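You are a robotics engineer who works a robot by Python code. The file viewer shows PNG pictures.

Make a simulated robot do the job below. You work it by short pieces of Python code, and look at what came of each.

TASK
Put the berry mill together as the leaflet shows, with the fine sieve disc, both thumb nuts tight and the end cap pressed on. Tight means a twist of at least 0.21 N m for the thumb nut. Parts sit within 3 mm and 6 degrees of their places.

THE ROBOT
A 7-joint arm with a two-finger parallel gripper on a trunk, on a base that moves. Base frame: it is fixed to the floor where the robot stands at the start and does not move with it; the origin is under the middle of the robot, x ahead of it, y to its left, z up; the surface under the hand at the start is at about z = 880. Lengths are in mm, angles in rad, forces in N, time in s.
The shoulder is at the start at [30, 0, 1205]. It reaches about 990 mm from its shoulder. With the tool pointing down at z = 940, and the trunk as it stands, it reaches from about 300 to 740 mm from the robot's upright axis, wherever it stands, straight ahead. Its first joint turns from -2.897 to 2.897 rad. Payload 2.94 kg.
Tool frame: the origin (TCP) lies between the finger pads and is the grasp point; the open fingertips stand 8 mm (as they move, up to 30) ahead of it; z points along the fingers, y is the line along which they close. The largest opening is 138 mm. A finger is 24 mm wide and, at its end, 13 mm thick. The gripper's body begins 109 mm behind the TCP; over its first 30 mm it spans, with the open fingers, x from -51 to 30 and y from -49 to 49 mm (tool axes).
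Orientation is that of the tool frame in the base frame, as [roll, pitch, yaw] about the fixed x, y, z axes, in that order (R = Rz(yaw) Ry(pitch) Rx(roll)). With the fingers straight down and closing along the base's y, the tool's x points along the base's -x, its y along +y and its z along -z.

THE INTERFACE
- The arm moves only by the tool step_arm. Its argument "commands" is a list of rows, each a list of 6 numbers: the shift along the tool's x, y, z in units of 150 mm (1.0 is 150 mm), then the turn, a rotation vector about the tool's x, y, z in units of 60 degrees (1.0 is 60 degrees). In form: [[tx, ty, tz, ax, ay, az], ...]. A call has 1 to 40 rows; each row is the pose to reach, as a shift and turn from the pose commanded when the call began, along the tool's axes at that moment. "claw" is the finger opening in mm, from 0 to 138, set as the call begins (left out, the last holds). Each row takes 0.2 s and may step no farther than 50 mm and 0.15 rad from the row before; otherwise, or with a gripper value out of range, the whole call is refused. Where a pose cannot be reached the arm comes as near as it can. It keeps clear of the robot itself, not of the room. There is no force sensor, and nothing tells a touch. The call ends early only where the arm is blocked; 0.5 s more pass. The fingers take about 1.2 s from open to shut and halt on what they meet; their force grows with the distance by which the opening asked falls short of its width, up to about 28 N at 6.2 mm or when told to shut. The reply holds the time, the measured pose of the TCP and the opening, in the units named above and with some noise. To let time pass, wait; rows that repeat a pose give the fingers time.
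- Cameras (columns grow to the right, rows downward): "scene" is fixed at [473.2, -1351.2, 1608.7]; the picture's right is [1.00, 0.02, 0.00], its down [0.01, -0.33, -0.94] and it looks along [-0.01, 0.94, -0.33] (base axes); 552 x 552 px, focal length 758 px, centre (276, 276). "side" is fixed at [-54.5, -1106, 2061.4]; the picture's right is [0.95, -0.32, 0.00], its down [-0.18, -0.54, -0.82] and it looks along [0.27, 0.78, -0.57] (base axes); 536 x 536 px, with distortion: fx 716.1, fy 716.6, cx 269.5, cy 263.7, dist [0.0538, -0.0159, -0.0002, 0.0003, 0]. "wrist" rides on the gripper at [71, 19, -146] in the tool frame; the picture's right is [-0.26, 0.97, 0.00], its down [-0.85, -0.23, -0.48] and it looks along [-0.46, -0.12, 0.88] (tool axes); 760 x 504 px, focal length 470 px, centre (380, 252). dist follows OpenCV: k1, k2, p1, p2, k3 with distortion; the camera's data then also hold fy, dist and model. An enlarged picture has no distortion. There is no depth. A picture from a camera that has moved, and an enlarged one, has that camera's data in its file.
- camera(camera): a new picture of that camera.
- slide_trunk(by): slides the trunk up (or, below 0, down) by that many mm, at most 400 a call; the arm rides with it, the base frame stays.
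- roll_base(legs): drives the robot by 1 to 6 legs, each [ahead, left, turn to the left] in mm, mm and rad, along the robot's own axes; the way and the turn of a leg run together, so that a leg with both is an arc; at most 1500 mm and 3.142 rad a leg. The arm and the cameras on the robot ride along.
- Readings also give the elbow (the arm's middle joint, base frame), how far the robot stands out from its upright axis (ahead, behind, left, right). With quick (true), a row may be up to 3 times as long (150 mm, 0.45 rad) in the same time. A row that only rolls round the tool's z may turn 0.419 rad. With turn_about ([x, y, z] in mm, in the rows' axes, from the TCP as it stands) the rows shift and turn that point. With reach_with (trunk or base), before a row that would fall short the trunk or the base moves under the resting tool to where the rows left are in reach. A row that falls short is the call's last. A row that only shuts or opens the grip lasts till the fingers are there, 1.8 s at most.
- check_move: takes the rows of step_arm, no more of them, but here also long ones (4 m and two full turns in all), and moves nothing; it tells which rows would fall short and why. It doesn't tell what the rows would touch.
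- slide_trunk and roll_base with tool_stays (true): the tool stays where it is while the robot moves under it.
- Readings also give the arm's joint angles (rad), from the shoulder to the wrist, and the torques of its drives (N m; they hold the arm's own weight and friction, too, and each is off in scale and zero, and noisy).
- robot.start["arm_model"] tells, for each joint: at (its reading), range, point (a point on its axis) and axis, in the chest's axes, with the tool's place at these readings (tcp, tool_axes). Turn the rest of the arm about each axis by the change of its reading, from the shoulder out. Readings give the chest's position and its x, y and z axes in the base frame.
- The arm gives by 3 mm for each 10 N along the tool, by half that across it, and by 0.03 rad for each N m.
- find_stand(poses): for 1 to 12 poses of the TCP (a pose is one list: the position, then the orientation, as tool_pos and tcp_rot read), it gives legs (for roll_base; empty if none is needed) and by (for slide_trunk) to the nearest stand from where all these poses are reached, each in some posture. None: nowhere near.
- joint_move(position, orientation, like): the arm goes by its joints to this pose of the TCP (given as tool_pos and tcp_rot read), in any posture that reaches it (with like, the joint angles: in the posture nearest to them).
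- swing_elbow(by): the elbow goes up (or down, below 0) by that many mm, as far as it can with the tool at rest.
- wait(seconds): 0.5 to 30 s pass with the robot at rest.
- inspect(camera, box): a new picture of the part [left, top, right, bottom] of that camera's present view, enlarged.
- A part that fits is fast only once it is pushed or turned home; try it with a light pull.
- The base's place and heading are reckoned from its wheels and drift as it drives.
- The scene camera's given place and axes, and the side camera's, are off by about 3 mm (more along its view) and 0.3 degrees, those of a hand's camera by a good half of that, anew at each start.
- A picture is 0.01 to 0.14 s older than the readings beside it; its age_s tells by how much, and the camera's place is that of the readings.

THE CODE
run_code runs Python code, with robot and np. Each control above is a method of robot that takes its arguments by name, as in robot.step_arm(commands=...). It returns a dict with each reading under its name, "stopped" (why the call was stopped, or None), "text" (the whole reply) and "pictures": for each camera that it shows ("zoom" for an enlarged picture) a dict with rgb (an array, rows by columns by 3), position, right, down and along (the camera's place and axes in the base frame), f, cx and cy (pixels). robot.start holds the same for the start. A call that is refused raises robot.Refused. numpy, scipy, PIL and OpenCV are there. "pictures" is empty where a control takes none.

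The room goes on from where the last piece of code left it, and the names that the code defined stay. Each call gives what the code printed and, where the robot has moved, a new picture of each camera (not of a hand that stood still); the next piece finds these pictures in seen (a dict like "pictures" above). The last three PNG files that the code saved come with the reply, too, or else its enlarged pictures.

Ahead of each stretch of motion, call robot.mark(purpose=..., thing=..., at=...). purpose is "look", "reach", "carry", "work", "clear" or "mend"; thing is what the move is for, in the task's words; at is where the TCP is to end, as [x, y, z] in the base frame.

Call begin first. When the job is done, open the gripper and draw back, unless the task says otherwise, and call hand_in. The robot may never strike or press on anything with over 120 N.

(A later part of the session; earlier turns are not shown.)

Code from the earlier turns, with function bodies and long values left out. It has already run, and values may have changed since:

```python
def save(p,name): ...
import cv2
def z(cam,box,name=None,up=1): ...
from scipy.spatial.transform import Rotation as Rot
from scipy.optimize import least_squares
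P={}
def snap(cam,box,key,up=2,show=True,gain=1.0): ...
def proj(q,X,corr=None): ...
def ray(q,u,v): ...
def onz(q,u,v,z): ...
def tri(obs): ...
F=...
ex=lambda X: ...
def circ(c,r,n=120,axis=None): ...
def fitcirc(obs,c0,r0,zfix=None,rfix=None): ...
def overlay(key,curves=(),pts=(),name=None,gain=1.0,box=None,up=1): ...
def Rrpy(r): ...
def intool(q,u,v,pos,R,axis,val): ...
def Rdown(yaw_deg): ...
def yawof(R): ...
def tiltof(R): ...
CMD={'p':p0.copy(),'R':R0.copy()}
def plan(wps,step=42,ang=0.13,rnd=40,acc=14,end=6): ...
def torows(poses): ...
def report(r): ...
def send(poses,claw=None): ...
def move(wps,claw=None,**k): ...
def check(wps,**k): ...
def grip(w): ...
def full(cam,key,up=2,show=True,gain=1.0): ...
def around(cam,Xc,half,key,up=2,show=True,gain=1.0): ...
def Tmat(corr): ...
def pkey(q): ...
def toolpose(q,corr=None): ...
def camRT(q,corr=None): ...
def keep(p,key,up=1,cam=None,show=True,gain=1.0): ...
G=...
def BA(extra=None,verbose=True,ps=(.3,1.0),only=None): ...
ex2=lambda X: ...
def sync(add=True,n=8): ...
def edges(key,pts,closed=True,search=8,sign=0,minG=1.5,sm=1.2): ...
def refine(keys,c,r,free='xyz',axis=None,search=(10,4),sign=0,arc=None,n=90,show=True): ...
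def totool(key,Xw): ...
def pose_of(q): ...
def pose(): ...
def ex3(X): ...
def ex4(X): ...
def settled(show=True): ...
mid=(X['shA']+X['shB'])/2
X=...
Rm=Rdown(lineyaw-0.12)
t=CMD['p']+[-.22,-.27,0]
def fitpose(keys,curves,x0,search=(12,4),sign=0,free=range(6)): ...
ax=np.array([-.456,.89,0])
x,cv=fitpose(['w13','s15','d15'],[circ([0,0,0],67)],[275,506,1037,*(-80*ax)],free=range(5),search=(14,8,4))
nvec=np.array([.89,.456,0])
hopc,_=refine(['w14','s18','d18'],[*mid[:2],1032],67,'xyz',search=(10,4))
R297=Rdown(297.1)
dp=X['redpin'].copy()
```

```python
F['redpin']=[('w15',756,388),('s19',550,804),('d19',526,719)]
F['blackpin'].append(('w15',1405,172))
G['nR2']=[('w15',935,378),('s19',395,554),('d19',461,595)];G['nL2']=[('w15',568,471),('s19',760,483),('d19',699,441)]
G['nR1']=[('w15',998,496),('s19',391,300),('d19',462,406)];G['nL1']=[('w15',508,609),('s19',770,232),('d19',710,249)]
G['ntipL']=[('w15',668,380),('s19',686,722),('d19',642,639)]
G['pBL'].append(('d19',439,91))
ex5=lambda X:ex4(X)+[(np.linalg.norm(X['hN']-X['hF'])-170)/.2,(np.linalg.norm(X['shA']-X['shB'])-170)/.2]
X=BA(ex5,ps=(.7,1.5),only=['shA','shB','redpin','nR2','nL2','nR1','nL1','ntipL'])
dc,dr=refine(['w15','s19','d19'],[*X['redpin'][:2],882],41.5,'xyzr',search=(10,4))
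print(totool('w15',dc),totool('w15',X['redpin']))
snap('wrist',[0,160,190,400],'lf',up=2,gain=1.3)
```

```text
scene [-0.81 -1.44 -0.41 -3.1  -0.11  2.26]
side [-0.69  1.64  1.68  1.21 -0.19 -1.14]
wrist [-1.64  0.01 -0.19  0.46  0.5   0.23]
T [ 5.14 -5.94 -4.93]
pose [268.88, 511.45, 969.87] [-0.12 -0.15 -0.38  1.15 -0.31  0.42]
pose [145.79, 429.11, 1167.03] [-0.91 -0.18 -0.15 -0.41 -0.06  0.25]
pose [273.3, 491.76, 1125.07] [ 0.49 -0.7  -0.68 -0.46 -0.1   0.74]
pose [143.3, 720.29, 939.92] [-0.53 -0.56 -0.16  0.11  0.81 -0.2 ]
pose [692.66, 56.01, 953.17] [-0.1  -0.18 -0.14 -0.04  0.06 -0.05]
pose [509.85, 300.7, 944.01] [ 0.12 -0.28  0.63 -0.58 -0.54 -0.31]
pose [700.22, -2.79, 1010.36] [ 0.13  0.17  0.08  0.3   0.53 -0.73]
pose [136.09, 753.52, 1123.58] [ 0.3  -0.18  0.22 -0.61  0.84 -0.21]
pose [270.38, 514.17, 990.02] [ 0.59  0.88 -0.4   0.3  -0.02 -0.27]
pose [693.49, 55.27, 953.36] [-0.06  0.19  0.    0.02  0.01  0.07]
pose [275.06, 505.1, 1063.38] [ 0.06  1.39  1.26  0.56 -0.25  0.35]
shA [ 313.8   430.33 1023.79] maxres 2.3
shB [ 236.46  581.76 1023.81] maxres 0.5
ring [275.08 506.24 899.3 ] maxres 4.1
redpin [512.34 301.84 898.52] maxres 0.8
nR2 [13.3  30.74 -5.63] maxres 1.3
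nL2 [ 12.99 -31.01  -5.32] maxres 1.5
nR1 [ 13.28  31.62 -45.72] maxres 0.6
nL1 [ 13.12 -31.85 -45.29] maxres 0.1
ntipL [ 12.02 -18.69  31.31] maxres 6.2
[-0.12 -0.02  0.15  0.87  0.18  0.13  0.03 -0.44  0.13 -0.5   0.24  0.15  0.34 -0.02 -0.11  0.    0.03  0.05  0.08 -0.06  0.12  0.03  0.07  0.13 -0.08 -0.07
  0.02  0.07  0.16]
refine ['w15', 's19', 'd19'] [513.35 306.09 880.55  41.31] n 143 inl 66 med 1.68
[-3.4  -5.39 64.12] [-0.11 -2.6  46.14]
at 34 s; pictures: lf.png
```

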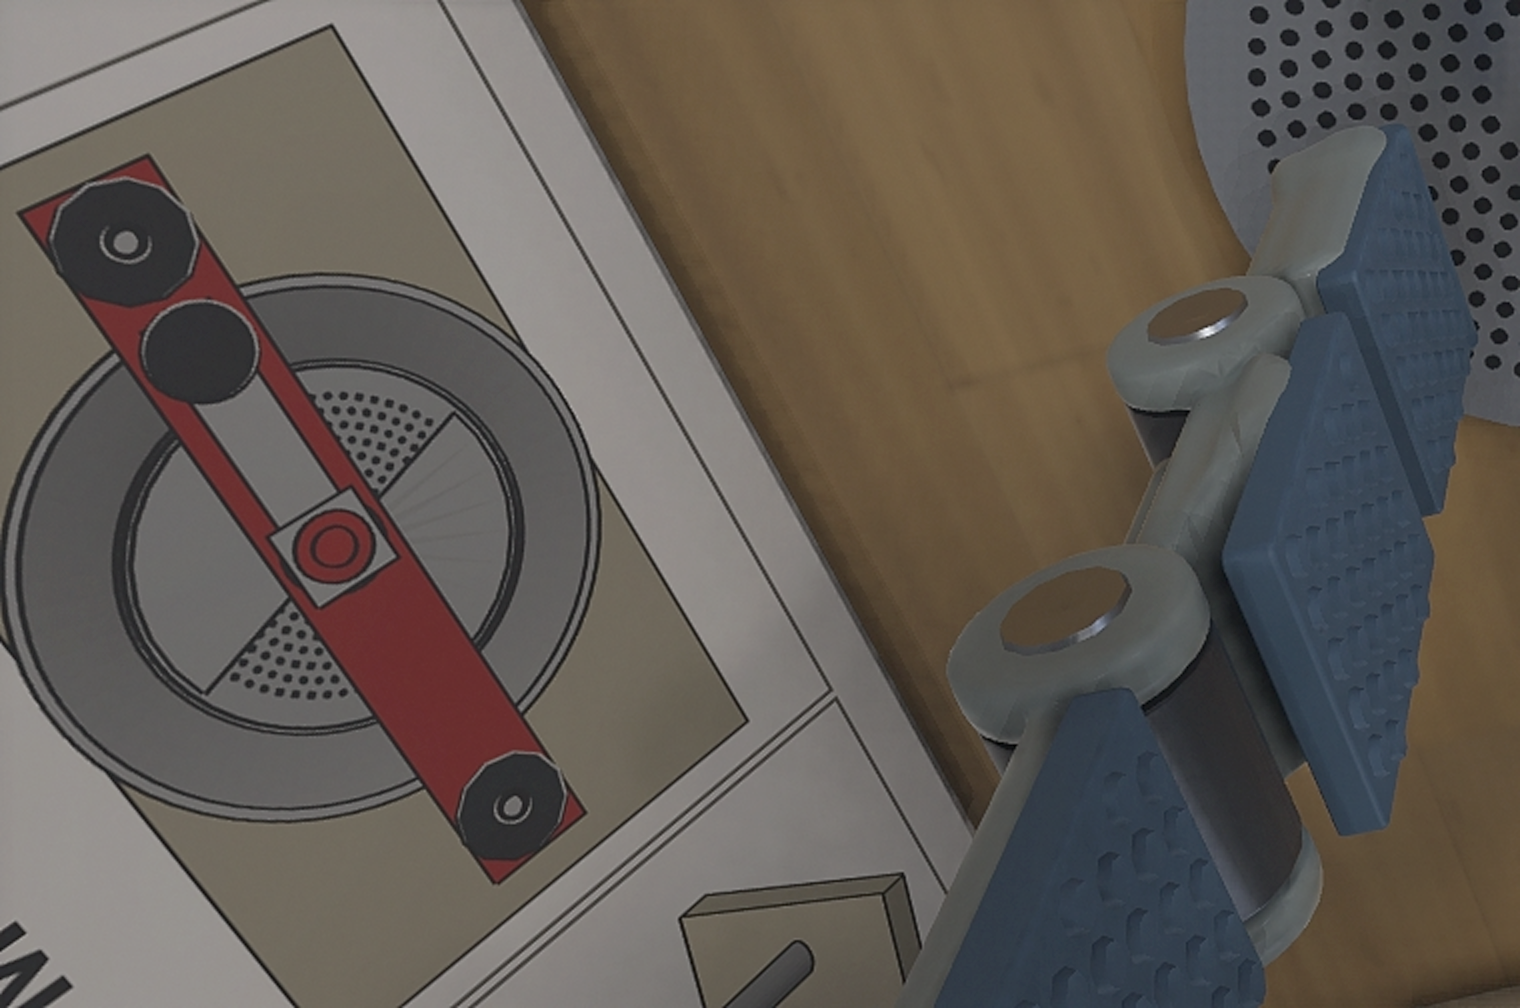

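```python
dc,dr=refine(['w15','s19','d19'],[*X['redpin'][:2],882],40,'xyzr',search=(14,8,4)); print(totool('w15',dc))
p,R=toolpose(P['w15']); off=X['redpin']-p; t=CMD['p']+[off[0],off[1],0]; zt=CMD['p'][2]+(dc[2]+3+31.3-p[2]); print(off,zt)
move([([t[0],t[1],935],R297),([t[0],t[1],zt],R297)],step=12,rnd=6,end=4)
grip(0); settled()
full('wrist','w16')
around('scene',dp+[0,0,20],30,'s20',gain=1.2)
```

```text
refine ['w15', 's19', 'd19'] [512.43 302.05 880.58  37.6 ] n 217 inl 170 med 0.65
[-0.24 -2.72 64.07]
[  2.37   1.42 -46.13] 915.2365283061878
t 34.8 stop None pos [513.7 302.4 916.9] yaw 297.20 tilt [2.31 1.19] w 33.7 | err [-0.71 -0.21  1.66] [ 1.18 -2.31  1.81]
   q [-0.06  0.99  0.01  1.23 -0.    0.92 -1.98] tau [  0.15 -24.45  -0.38  -9.69  -0.05  -0.25  -0.01] chest [-134.3, 258.9, 1204.0]
t 35.5 stop None pos [514.  302.4 916.8] yaw 297.20 tilt [3.2  1.64] w 11.9 | err [-0.41 -0.21  1.56] [ 1.64 -3.2   1.81]
   q [-0.06  0.99  0.01  1.23 -0.    0.92 -1.98] tau [ -0.26 -24.73  -0.3   -9.52  -0.03  -0.01   0.07] chest [-134.3, 258.9, 1204.0]
   settled [515.31 303.48 915.5 ] yaw 297.13 tilt [4.45 3.63] err [0.89 0.87 0.26] [ 3.62 -4.45  0.58]
at 36 s; pictures: scene, wrist, side, w16.png, s20.png
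```

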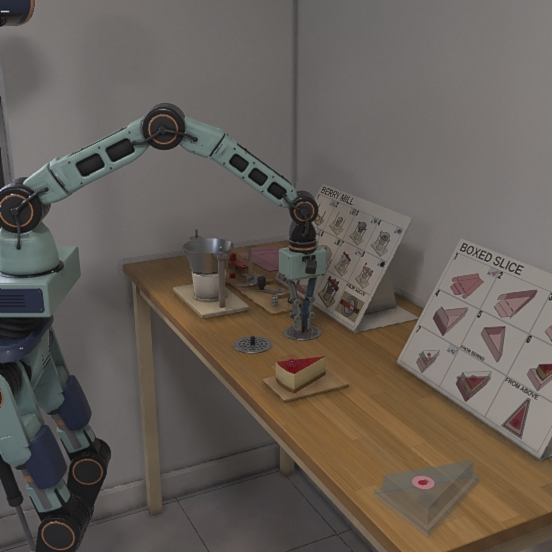

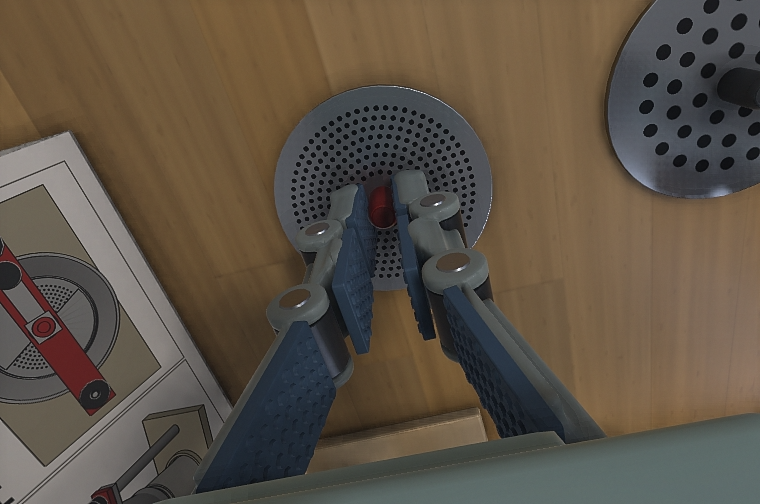

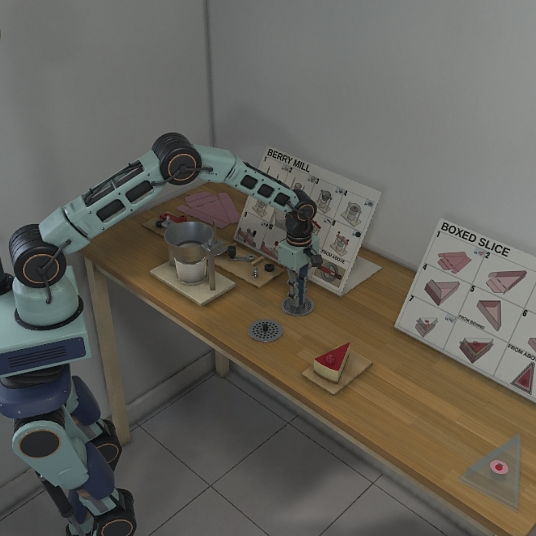

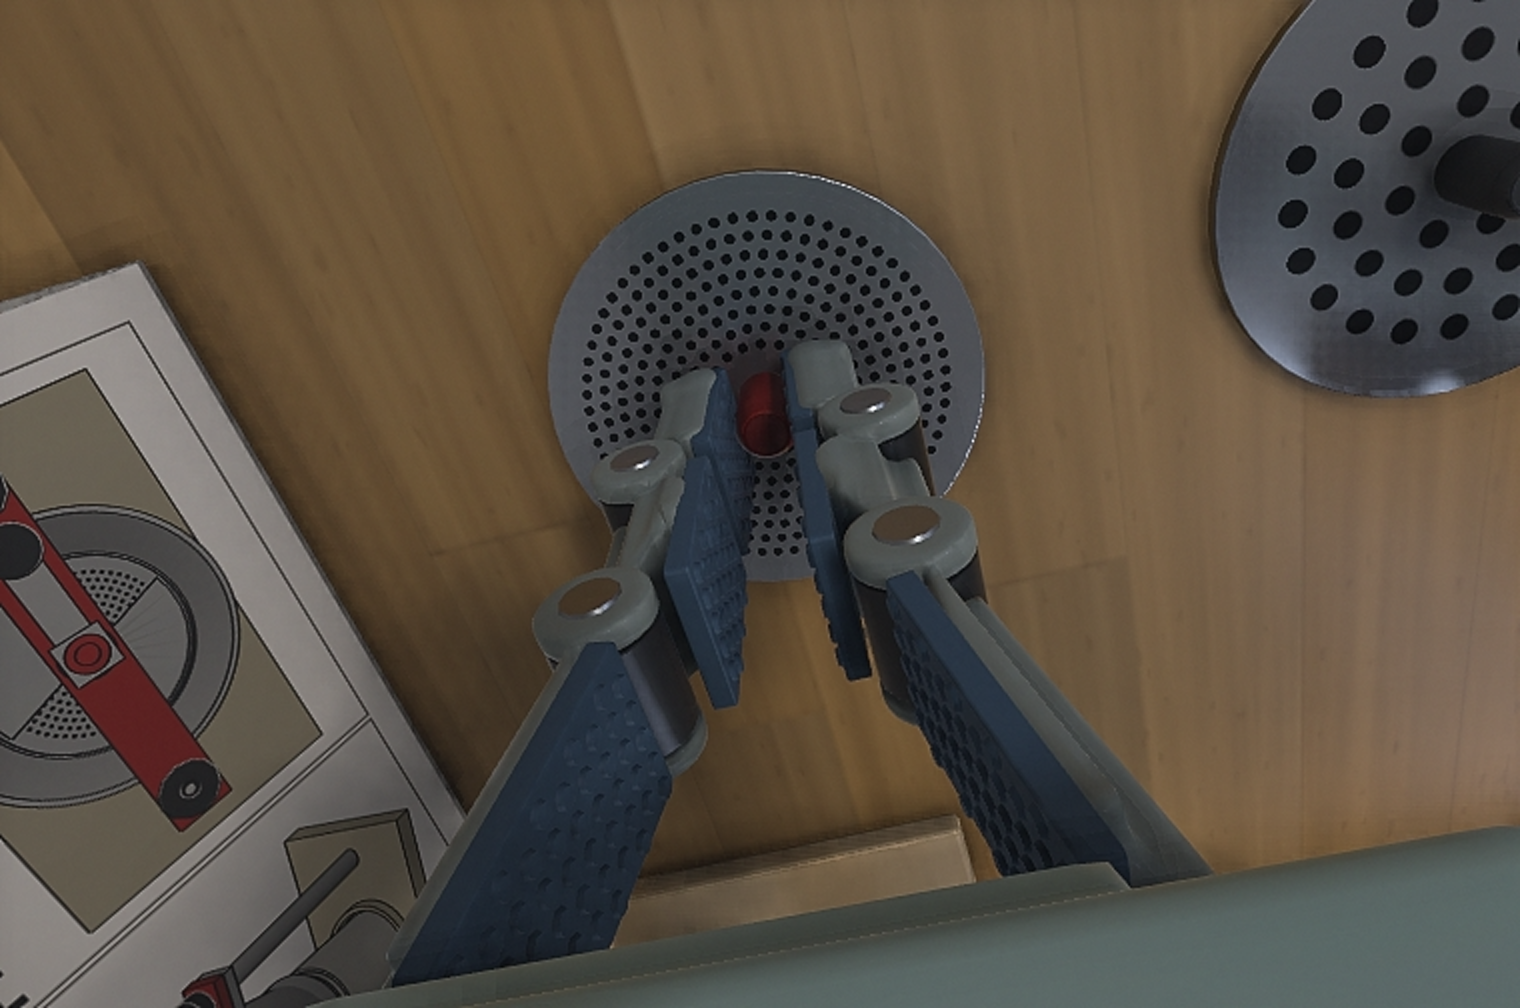

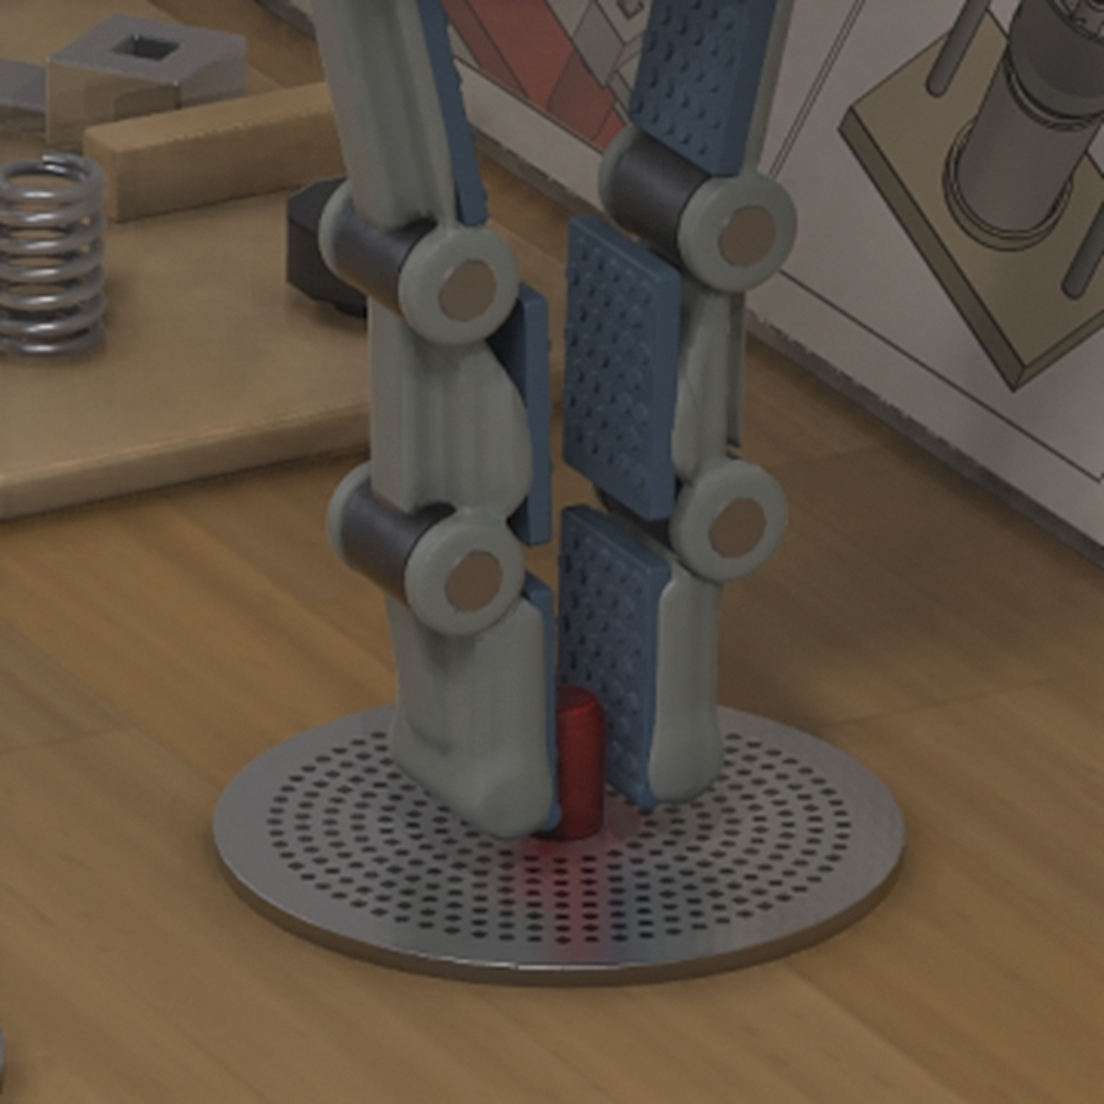

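```python
dc,dr=refine(['w15','s19','d19'],[*X['redpin'][:2],881],45,'xyzr',search=(8,4))
dc2,_=refine(['w16'],dc,dr,'xyz',search=(12,4)); disc_t=totool('w16',dc2); print(disc_t)
h0=np.array([143.2,719.6,942.3])
for k,pts in {'w10':[(595,355),(938,355),(768,197),(768,524)],'w9':[(608,325),(923,325),(768,174),(768,479)],'w8':[(681,113),(884,113),(783,4),(781,222)]}.items():
    cw,_=refine([k],h0,67,'xyz',search=(12,4),sign=-1,show=False)
    s=least_squares(lambda x:[np.linalg.norm(onz(k,u,v,cw[2]-x[0])[:2]-cw[:2])-x[1] for u,v in pts],[55,39]); print(k,cw,s.x,s.fun)
k='w10';cw,_=refine([k],h0,67,'xyz',search=(12,4),sign=-1,show=False)
s=least_squares(lambda x:[np.linalg.norm(onz(k,u,v,cw[2]-x[0])[:2]-cw[:2])-x[1] for u,v in [(557,355),(977,355),(768,162),(768,553)]],[55,46]); print('outer',s.x,s.fun)
s=least_squares(lambda x:[np.linalg.norm(onz(k,u,v,cw[2]-x[0])[:2]-cw[:2])-x[1] for u,v in [(603,350),(931,350),(768,501)]],[60,39]); print('bottom',s.x,s.fun)
overlay('w10',[circ(cw-[0,0,54],46.5),circ(cw-[0,0,54],39)],gain=1.8,box=[520,130,1020,600],up=2)
```

```text
refine ['w15', 's19', 'd19'] [512.35 302.   880.36  44.83] n 245 inl 227 med 0.45
refine ['w16'] [515.86 302.66 880.47  44.83] n 76 inl 67 med 0.28
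[ 1.03  0.08 35.03]
w10 [143.11 719.37 942.32] [53.26 37.86] [-0.1  -0.05  0.08  0.06]
w9 [143.24 718.03 942.16] [53.43 37.96] [-0.09  0.04  0.03  0.02]
w8 [143.11 719.67 942.26] [52.79 38.09] [-0.2   0.28  0.01 -0.09]
outer [51.5  45.39] [ 0.31  0.55 -0.47 -0.39]
bottom [65.   37.95] [-0.22  0.23 -0.01]
at 36 s; pictures: w10.png
```

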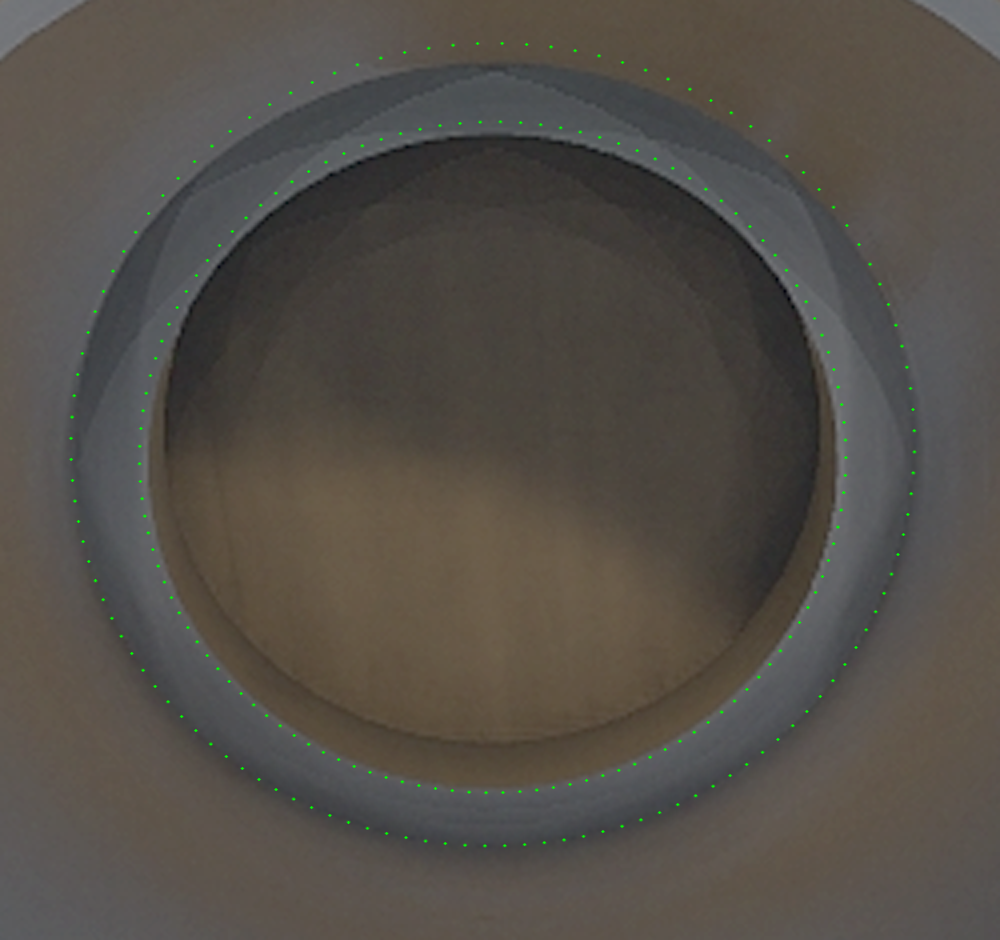

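```python
print('disc by scene',refine(['s20'],dc,dr,'xy',search=(20,8,4),show=False)[0],dc)
t=hopc-R297@disc_t; t[2]=hopc[2]-53.2+3+35.03; print(t)
robot.mark(purpose='carry',thing='fine sieve disc',at=t.tolist())
c0=CMD['p'].copy()
move([([c0[0],c0[1],1010],R297),([410,390,1120],R297),([t[0],t[1],1120],R297),([t[0],t[1],1045],R297,25)],rnd=50,end=4)
settled()
full('wrist','w17',show=False)
def rel_disc(k):
    hh,_=refine([k],hopc,67,'xyz',search=(16,4),sign=0,show=False)
    p,R=toolpose(P[k]); dd,_=refine([k],p+R@disc_t,dr,'xyz',search=(8,4),show=False)
    print('hopper',hh,'disc',dd,totool(k,dd),'off',hh-dd); return hh,dd
hh,dd=rel_disc('w17'); overlay('w17',[circ(hh,67),circ(dd,dr)],gain=1.3)
```

```text
disc by scene [513.73 302.66 880.36] [512.35 302.   880.36]
[ 274.01  506.88 1017.23]
t 39.0 stop None pos [ 272.9  506.8 1042.4] yaw 297.20 tilt [0.53 0.27] w 11.9 | err [-1.11 -0.08 -2.6 ] [ 0.27 -0.53  1.81]
   q [-0.48  0.39  0.11  1.91 -0.06  0.84 -1.42] tau [  0.25 -16.65   0.4   -8.68   0.06  -0.29  -0.06] chest [-134.3, 258.9, 1203.8]
   settled [ 273.69  506.25 1043.32] yaw 297.12 tilt [1.51 1.98] err [-0.32 -0.63 -1.68] [ 1.98 -1.51  0.36]
hopper [ 275.48  505.48 1032.7 ] disc [ 274.15  505.25 1008.13] [ 1.13  0.13 35.19] off [ 1.33  0.22 24.56]
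at 39 s; pictures: scene, wrist, side, w17.png
```

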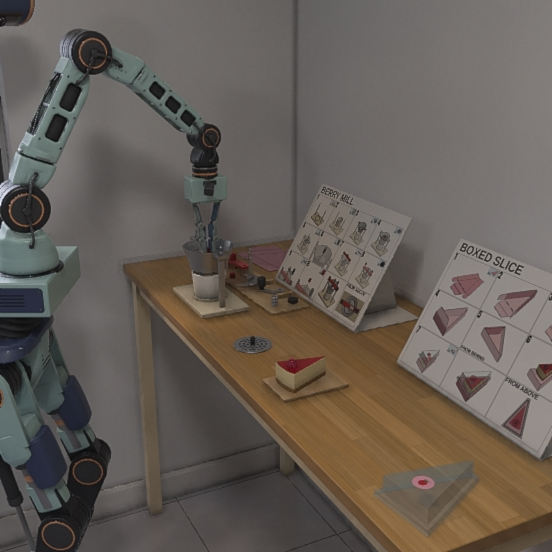

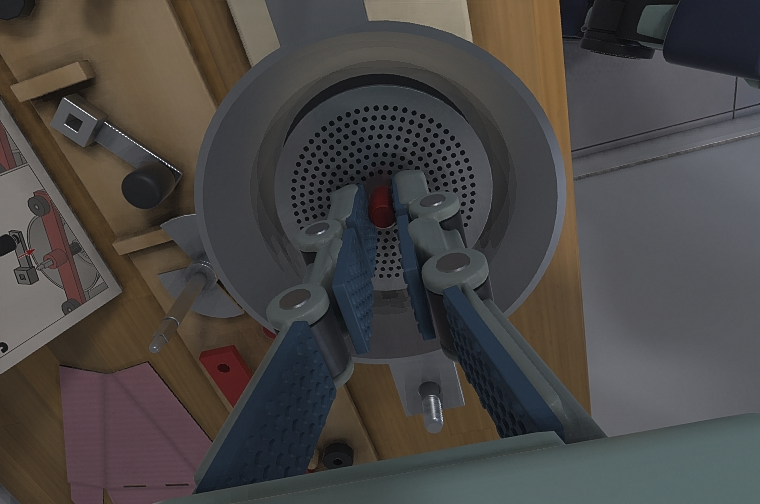

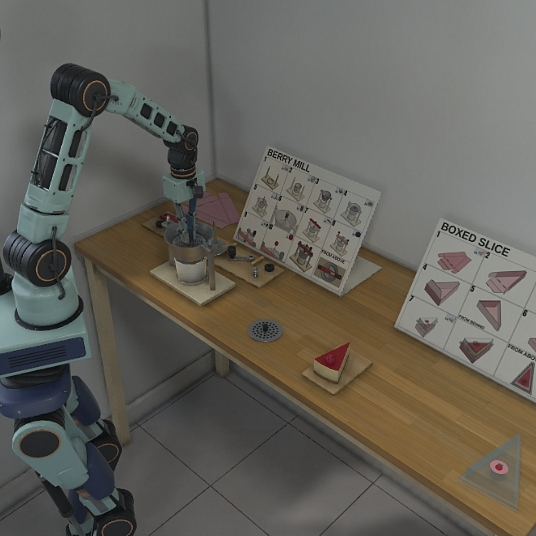

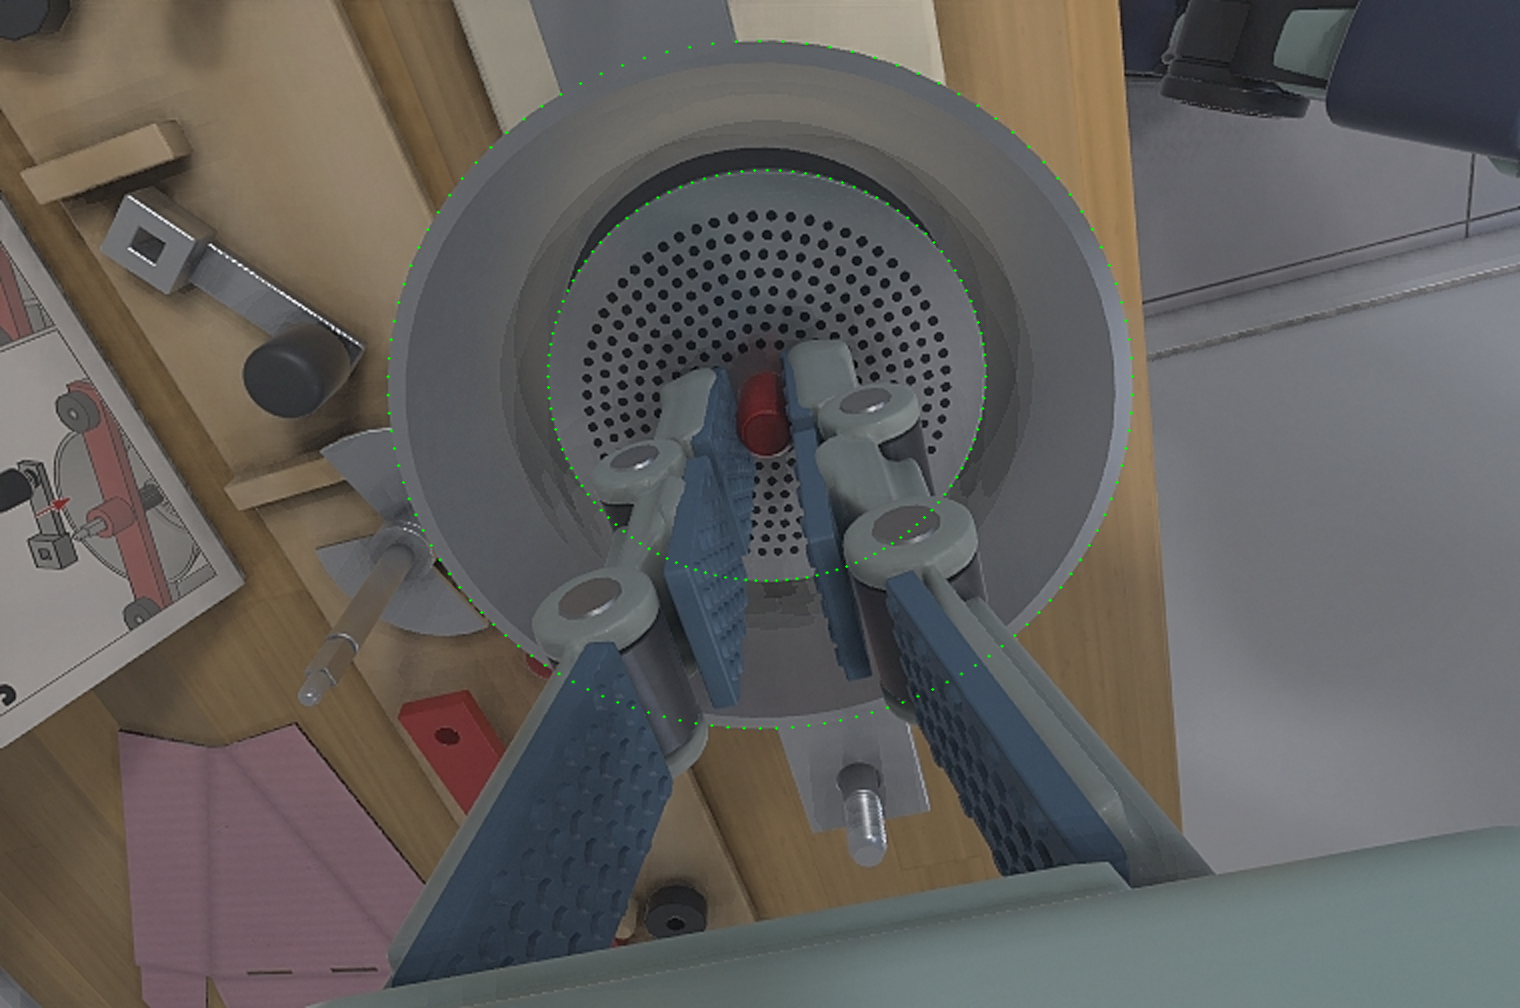

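```python
around('wrist',X['padtip']+[0,0,-45],85,'wp1',gain=1.4)
t=CMD['p']+[1.3,.25,0]
move([([t[0],t[1],1035],R297),([t[0],t[1],1018.8],R297)],step=8,rnd=4,end=3)
settled()
full('wrist','w18',show=False); hh,dd=rel_disc('w18'); overlay('w18',[circ(hh,67),circ(dd,dr)],gain=1.3)
```

```text
t 40.1 stop None pos [ 274.5  506.2 1017.5] yaw 297.26 tilt [-1.44  1.51] w 11.9 | err [-0.81 -0.93 -1.3 ] [1.51 1.44 2.81]
   q [-0.48  0.44  0.11  1.93 -0.07  0.78 -1.41] tau [ -0.52 -16.76   0.48  -7.41   0.06  -0.26   0.07] chest [-134.2, 258.9, 1203.8]
   settled [ 274.05  505.98 1018.3 ] yaw 297.12 tilt [0.45 1.5 ] err [-1.27 -1.15 -0.5 ] [ 1.5  -0.45  0.28]
hopper [ 274.55  505.61 1033.31] disc [274.64 505.21 983.42] [ 1.   -0.14 34.88] off [-0.09  0.4  49.88]
at 40 s; pictures: scene, wrist, side, wp1.png, w18.png
```

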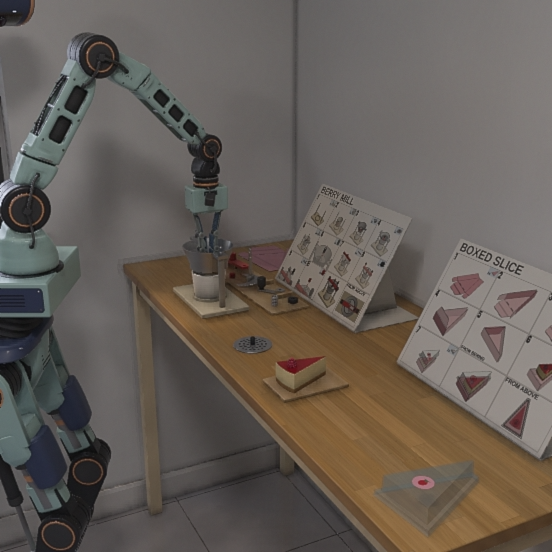

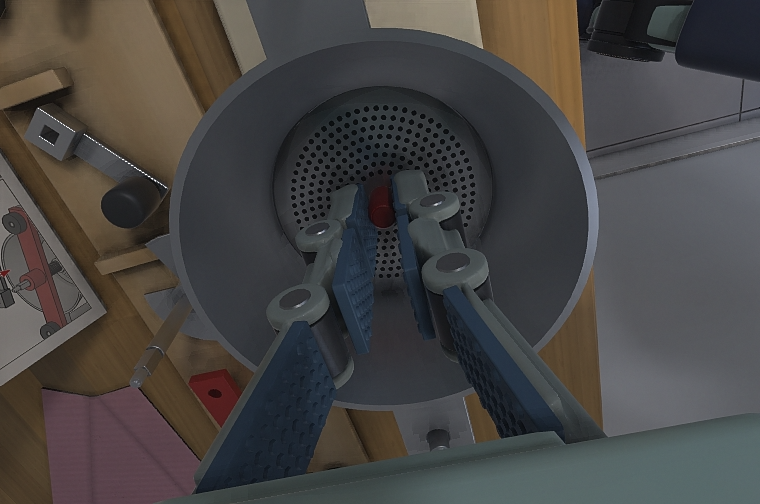

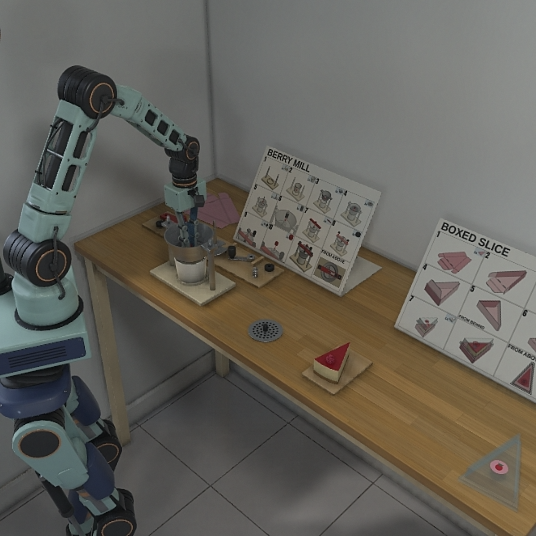

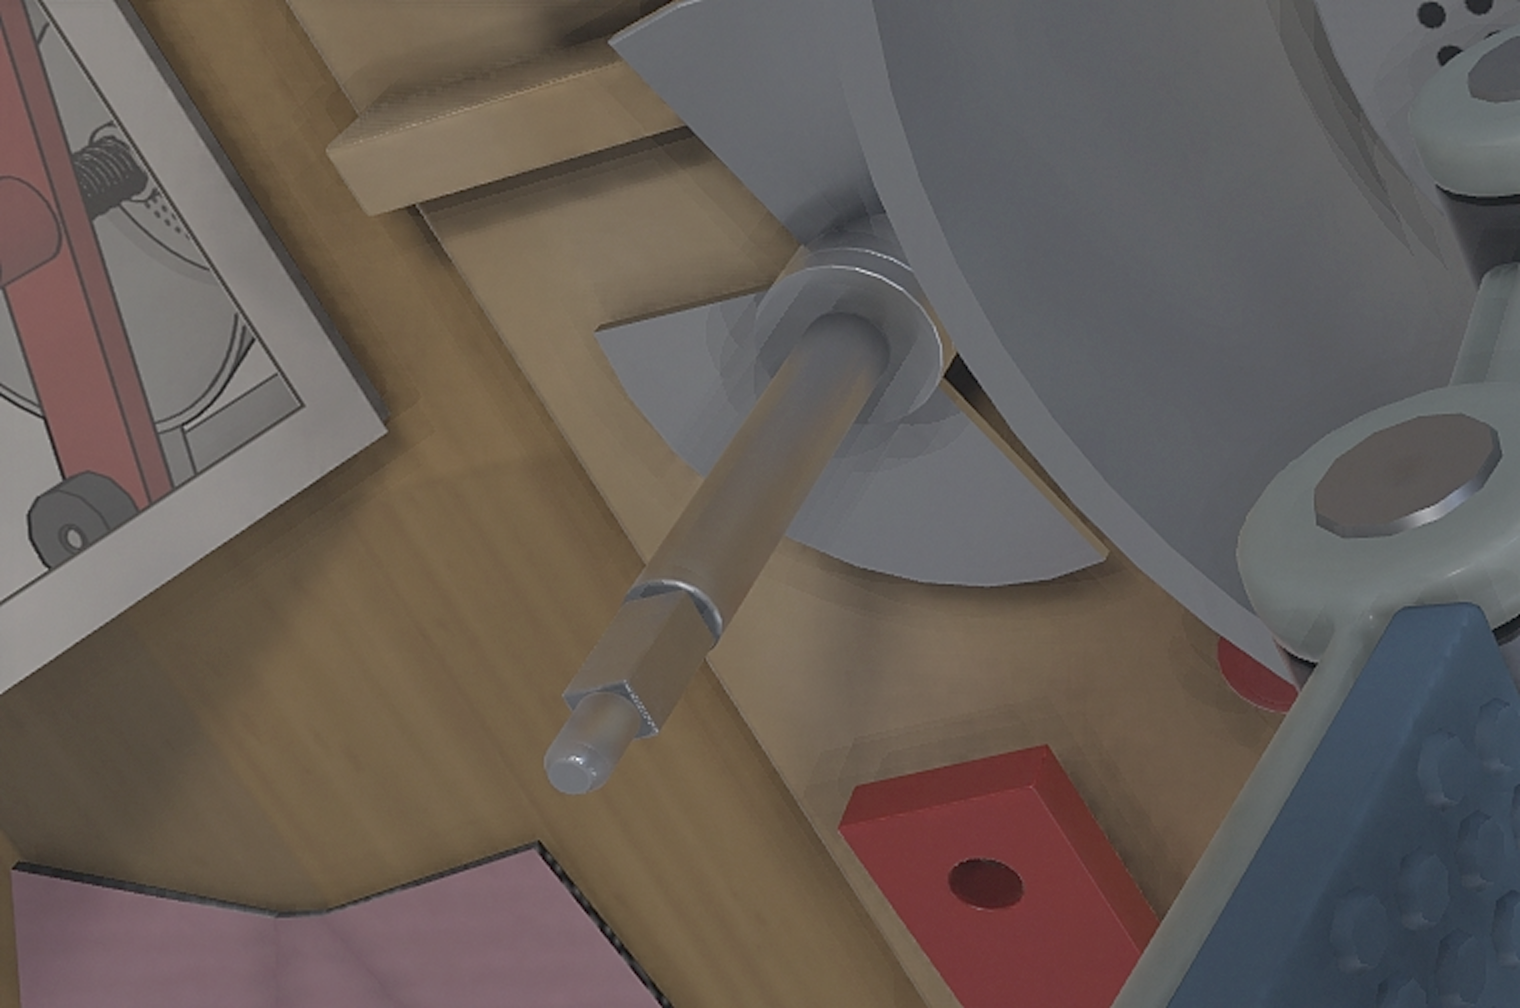

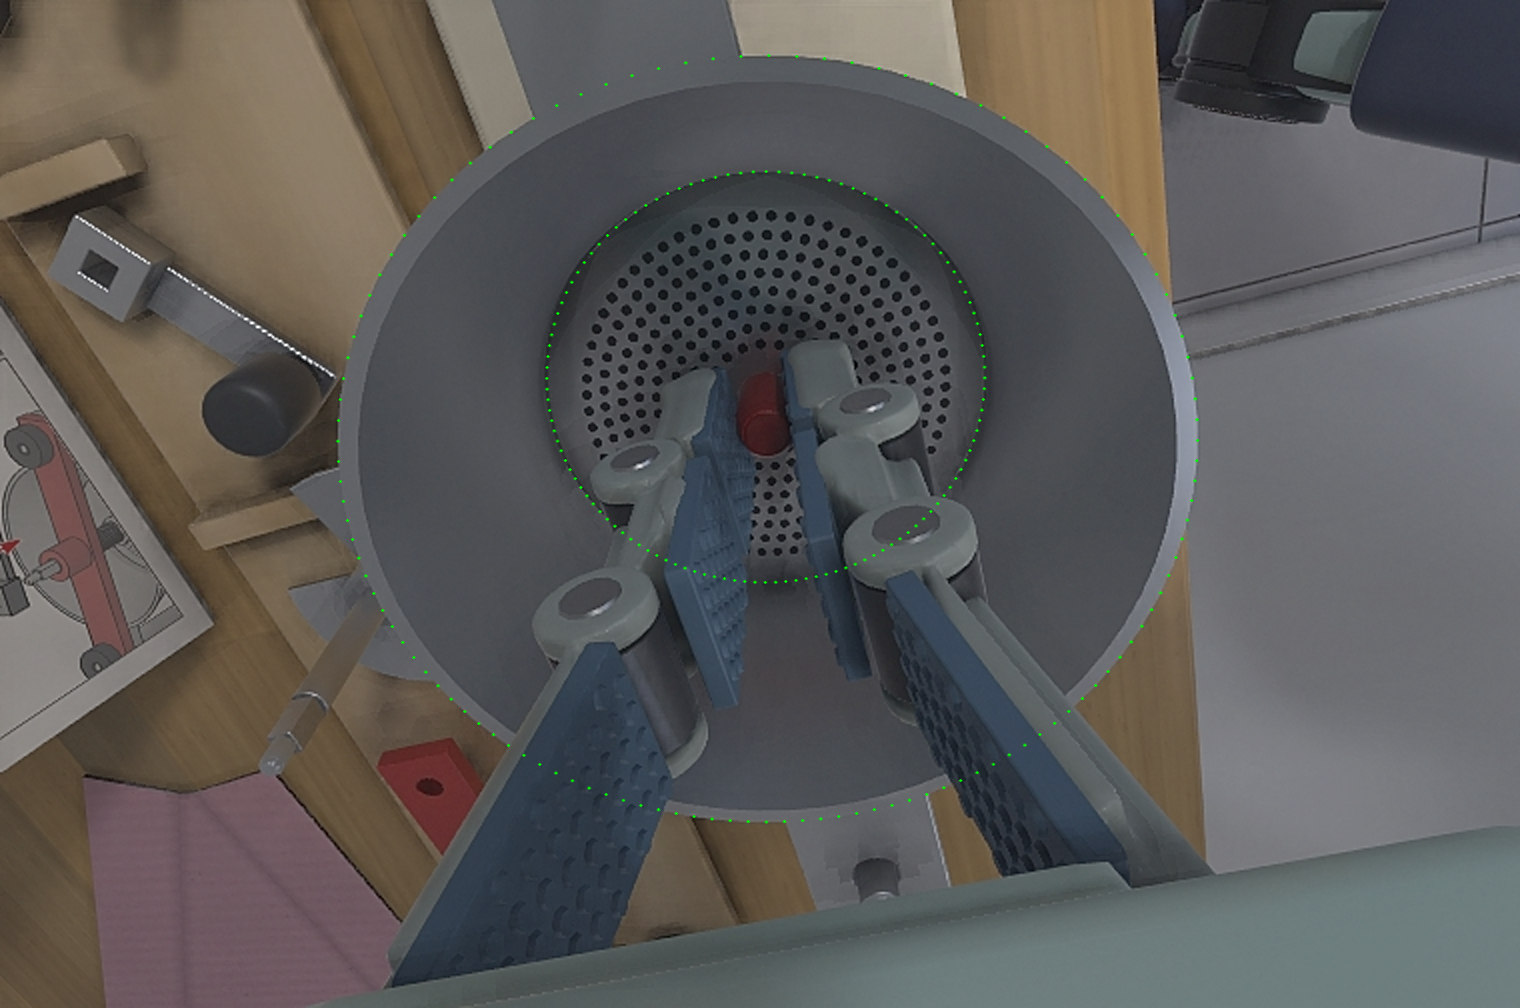

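```python
robot.mark(purpose='clear',thing='fine sieve disc',at=[t[0],t[1],1100])
grip(32); settled()
full('wrist','w19',show=False); hh,_=refine(['w19'],hopc,67,'xyz',search=(16,4))
pin,_=refine(['w19'],onz('w19',765,433,hh[2]-32),4.3,'xyr',search=(5,3),n=40); print('pin-hopper',pin-hh)
around('wrist',pin,120,'w19z',up=1.5,gain=1.5)
F['padtip']+=[('wp1',572,775)]; F['brN']+=[('wp1',986,884),('w17',447,736),('w18',429,787)];F['crankH']+=[('w17',147,245),('w18',99,269)];F['nutF']+=[('w17',676,923)]
F['padtip']+=[('w18',271,768)];F['tipB']+=[('w17',869,855)]
F['hub']=[('s1',944,606),('d1',753,357),('wp1',848,345)]
X=BA(ex5,ps=(.7,1.5),only=['shA','shB','padtip','hub','brN','brC','brF','cap','crankH','nutF','nutN','spring'])
ax0=X['hub']
for n,o in dict(b1hi=[('wp1',609,42),('w7',371,357),('w17',320,450)],b2lo=[('wp1',596,331),('w7',344,439),('d1',867,356)],b2hi=[('wp1',1107,558),('w7',479,527),('d1',622,337)],b1lo=[('w7',531,425),('d1',640,479),('s1',790,715)]).items():
    Y=tri(o); v=Y-ax0; print(n,Y,np.hypot(*v[:2]),np.degrees(np.arctan2(v[1],v[0]))%360)
zs=X['padtip'][2]-9
cs=[onz('wp1',u,v,zs) for u,v in [(563,695),(626,681),(659,732)]]; print(np.array(cs)-X['padtip'])
for a,b in ((0,1),(1,2),(0,2)): v=cs[b]-cs[a]; print(np.linalg.norm(v),np.degrees(np.arctan2(v[1],v[0]))%90)
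H=cv2.getPerspectiveTransform(np.float32([(18,213),(150,155),(587,813),(498,884)]),np.float32([(99,14),(99,-14),(-99,-14),(-99,14)]))
print(cv2.perspectiveTransform(np.float32([[(455,412),(205,693),(125,241),(512,805),(200,351),(335,545)]]),H))
```

```text
t 40.7 stop None pos [ 274.4  506.3 1017.4] yaw 297.26 tilt [-1.44  1.51] w 31.8 | err [-0.91 -0.83 -1.4 ] [1.51 1.44 2.81]
   q [-0.48  0.44  0.11  1.93 -0.07  0.78 -1.41] tau [ -0.13 -17.22   0.21  -7.65  -0.03  -0.17  -0.03] chest [-134.3, 258.9, 1203.8]
   settled [ 273.85  505.98 1018.2 ] yaw 297.11 tilt [0.45 1.5 ] err [-1.46 -1.15 -0.6 ] [ 1.5  -0.45  0.23]
refine ['w19'] [ 274.48  505.59 1033.23   67.  ] n 69 inl 67 med 0.17
refine ['w19'] [ 274.31  505.09 1001.23    4.55] n 40 inl 34 med 0.51
pin-hopper [ -0.17  -0.5  -32.  ]
scene [-0.9  -1.53 -0.79 -3.14 -0.05  2.28]
side [-0.51  1.87  1.52  1.37 -0.31 -1.18]
wrist [-1.68  0.03 -0.18  0.52  0.8   0.33]
T [ 5.22 -6.37 -5.14]
pose [268.88, 511.45, 969.87] [-0.1  -0.12 -0.23  1.43 -0.56  0.46]
pose [145.79, 429.11, 1167.03] [-0.98 -0.21 -0.04 -0.34  0.05  0.31]
pose [273.3, 491.76, 1125.07] [ 0.49 -0.72 -0.6  -0.27 -0.14  0.65]
pose [143.3, 720.29, 939.92] [-0.44 -0.72 -0.16  0.11  0.75 -0.33]
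pose [692.66, 56.01, 953.17] [-0.09 -0.16 -0.13 -0.04  0.05 -0.04]
pose [509.85, 300.7, 944.01] [ 0.19 -0.61  0.6  -0.59 -0.51 -0.28]
pose [700.22, -2.79, 1010.36] [ 0.15  0.18  0.12  0.24  0.54 -0.71]
pose [273.69, 506.25, 1043.32] [-0.56  0.57 -0.25 -0.22  0.64  0.2 ]
pose [274.05, 505.98, 1018.3] [ 0.23  0.19 -0.27 -0.2   0.08  0.52]
pose [136.09, 753.52, 1123.58] [ 0.39 -0.33  0.25 -0.67  0.73 -0.29]
pose [270.38, 514.17, 990.02] [ 0.58  0.87 -0.28  0.44 -0.12 -0.5 ]
pose [693.49, 55.27, 953.36] [-0.05  0.21  0.02  0.03 -0.    0.08]
pose [275.06, 505.1, 1063.38] [ 0.13  1.01  1.34  0.62 -0.31  0.06]
shA [ 313.83  429.9  1023.84] maxres 2.3
shB [ 236.49  581.3  1023.87] maxres 0.4
nutN [493.35 474.65 899.45] maxres 0.5
crankH [459.3  539.38 899.31] maxres 1.6
ring [275.12 505.86 899.32] maxres 4.1
padtip [377.05 628.44 985.55] maxres 2.0
brN [356.41 707.62 910.6 ] maxres 0.9
brC [316.72 784.77 922.69] maxres 2.2
nutF [250.03 811.37 899.44] maxres 0.7
cap [323.26 670.57 899.54] maxres 2.0
spring [445.83 459.41 909.8 ] maxres 1.4
brF [277.67 857.44 895.16] maxres 0.9
hub [377.11 628.34 908.76] maxres 4.9
ntipL [ 12.01 -18.7   31.35] maxres 6.3
[-0.15  0.06  0.15  0.85  0.25  0.41  0.05 -0.45  0.1  -0.64  0.26  0.15  0.33 -0.04 -0.12  0.01  0.02  0.04  0.1  -0.05  0.13  0.04  0.08  0.14 -0.06 -0.06
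  0.03  0.08  0.07]
b1hi [407.06 597.42 901.88] 43.04657432099334 314.0814880273989
b2lo [414.7  647.11 888.09] 42.01525811417582 26.54136950876633
b2hi [347.   659.8  900.81] 43.555740291842305 133.74674502355637
b1lo [339.08 610.03 886.6 ] 42.20825011373082 205.70638519923318
[[ 4.63 -1.24 -9.  ]
 [-1.31 -4.23 -9.  ]
 [-4.39  1.46 -9.  ]]
6.648746786062427 26.70779585902048
6.470785165696728 28.424470977831234
9.41565527254798 73.32034194485394
[[[ 14.99 -40.43]
  [-11.5   40.43]
  [ 85.     0.04]
  [-83.01   0.36]
  [ 56.92   0.18]
  [  2.08  -0.06]]]
at 41 s; pictures: scene, wrist, side, w19z.png
```

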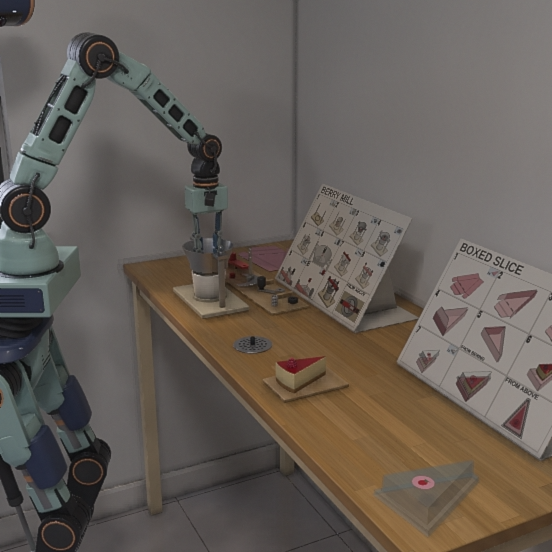

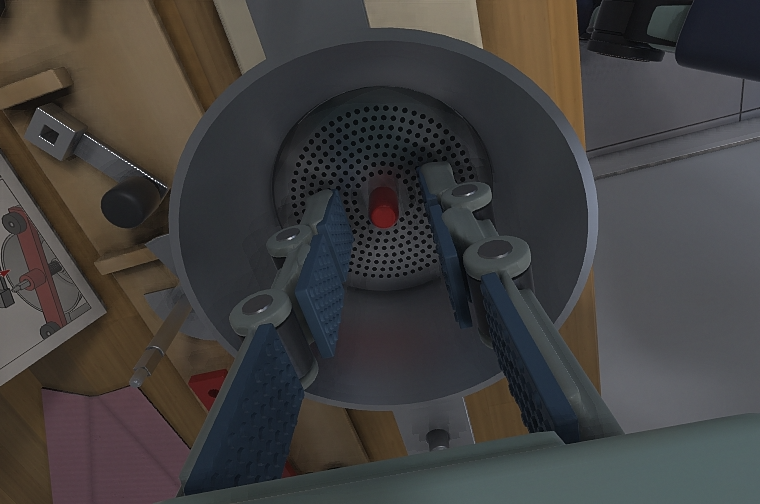

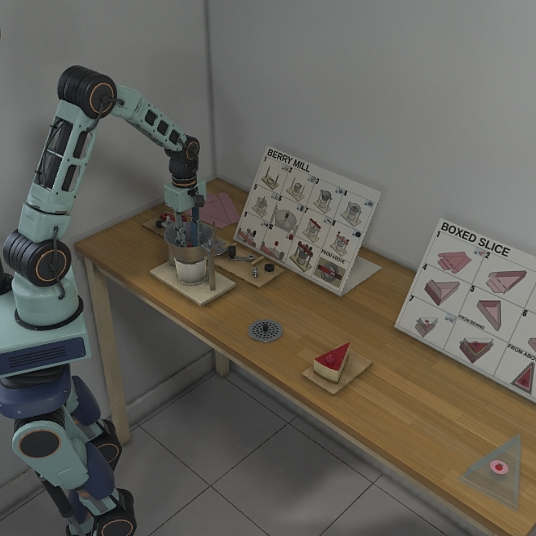

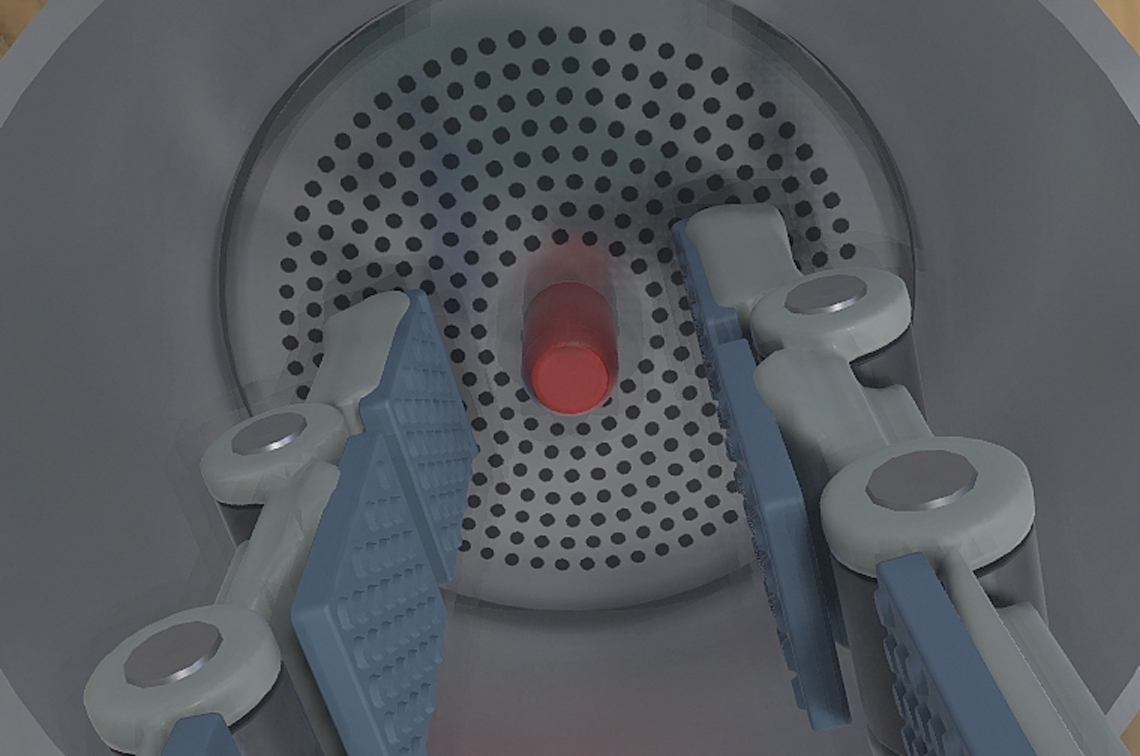

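```python
pad=(X['padtip']+X['hub'])/2; Rpd=Rdown(206.5)
c0=CMD['p'].copy()
robot.mark(purpose='reach',thing='paddle',at=[pad[0],pad[1],961])
move([([c0[0],c0[1],1105],R297),([pad[0],pad[1],1105],Rdown(220)),([pad[0],pad[1],1030],Rpd),([pad[0],pad[1],990],Rpd)],rnd=45,end=4,ang=.145)
settled()
full('wrist','w20',gain=1.2)
around('scene',pad+[0,0,10],32,'s21',gain=1.2);around('side',pad+[0,0,10],32,'d21',gain=1.2)
```

```text
t 44.5 stop None pos [377.3 629.7 987.8] yaw 206.73 tilt [-1.61  0.97] w 31.8 | err [ 0.22  1.31 -2.2 ] [0.98 1.61 4.08]
   q [-0.75  0.85 -0.17  1.28  0.15  1.02  0.1 ] tau [  0.02 -24.77  -1.67  -9.19   0.03  -0.22  -0.07] chest [-134.3, 258.9, 1203.8]
   settled [376.15 629.19 989.09] yaw 206.79 tilt [-1.35 -0.78] err [-0.93  0.8  -0.91] [-0.77  1.35  4.98]
at 45 s; pictures: scene, wrist, side, w20.png, s21.png, d21.png
```

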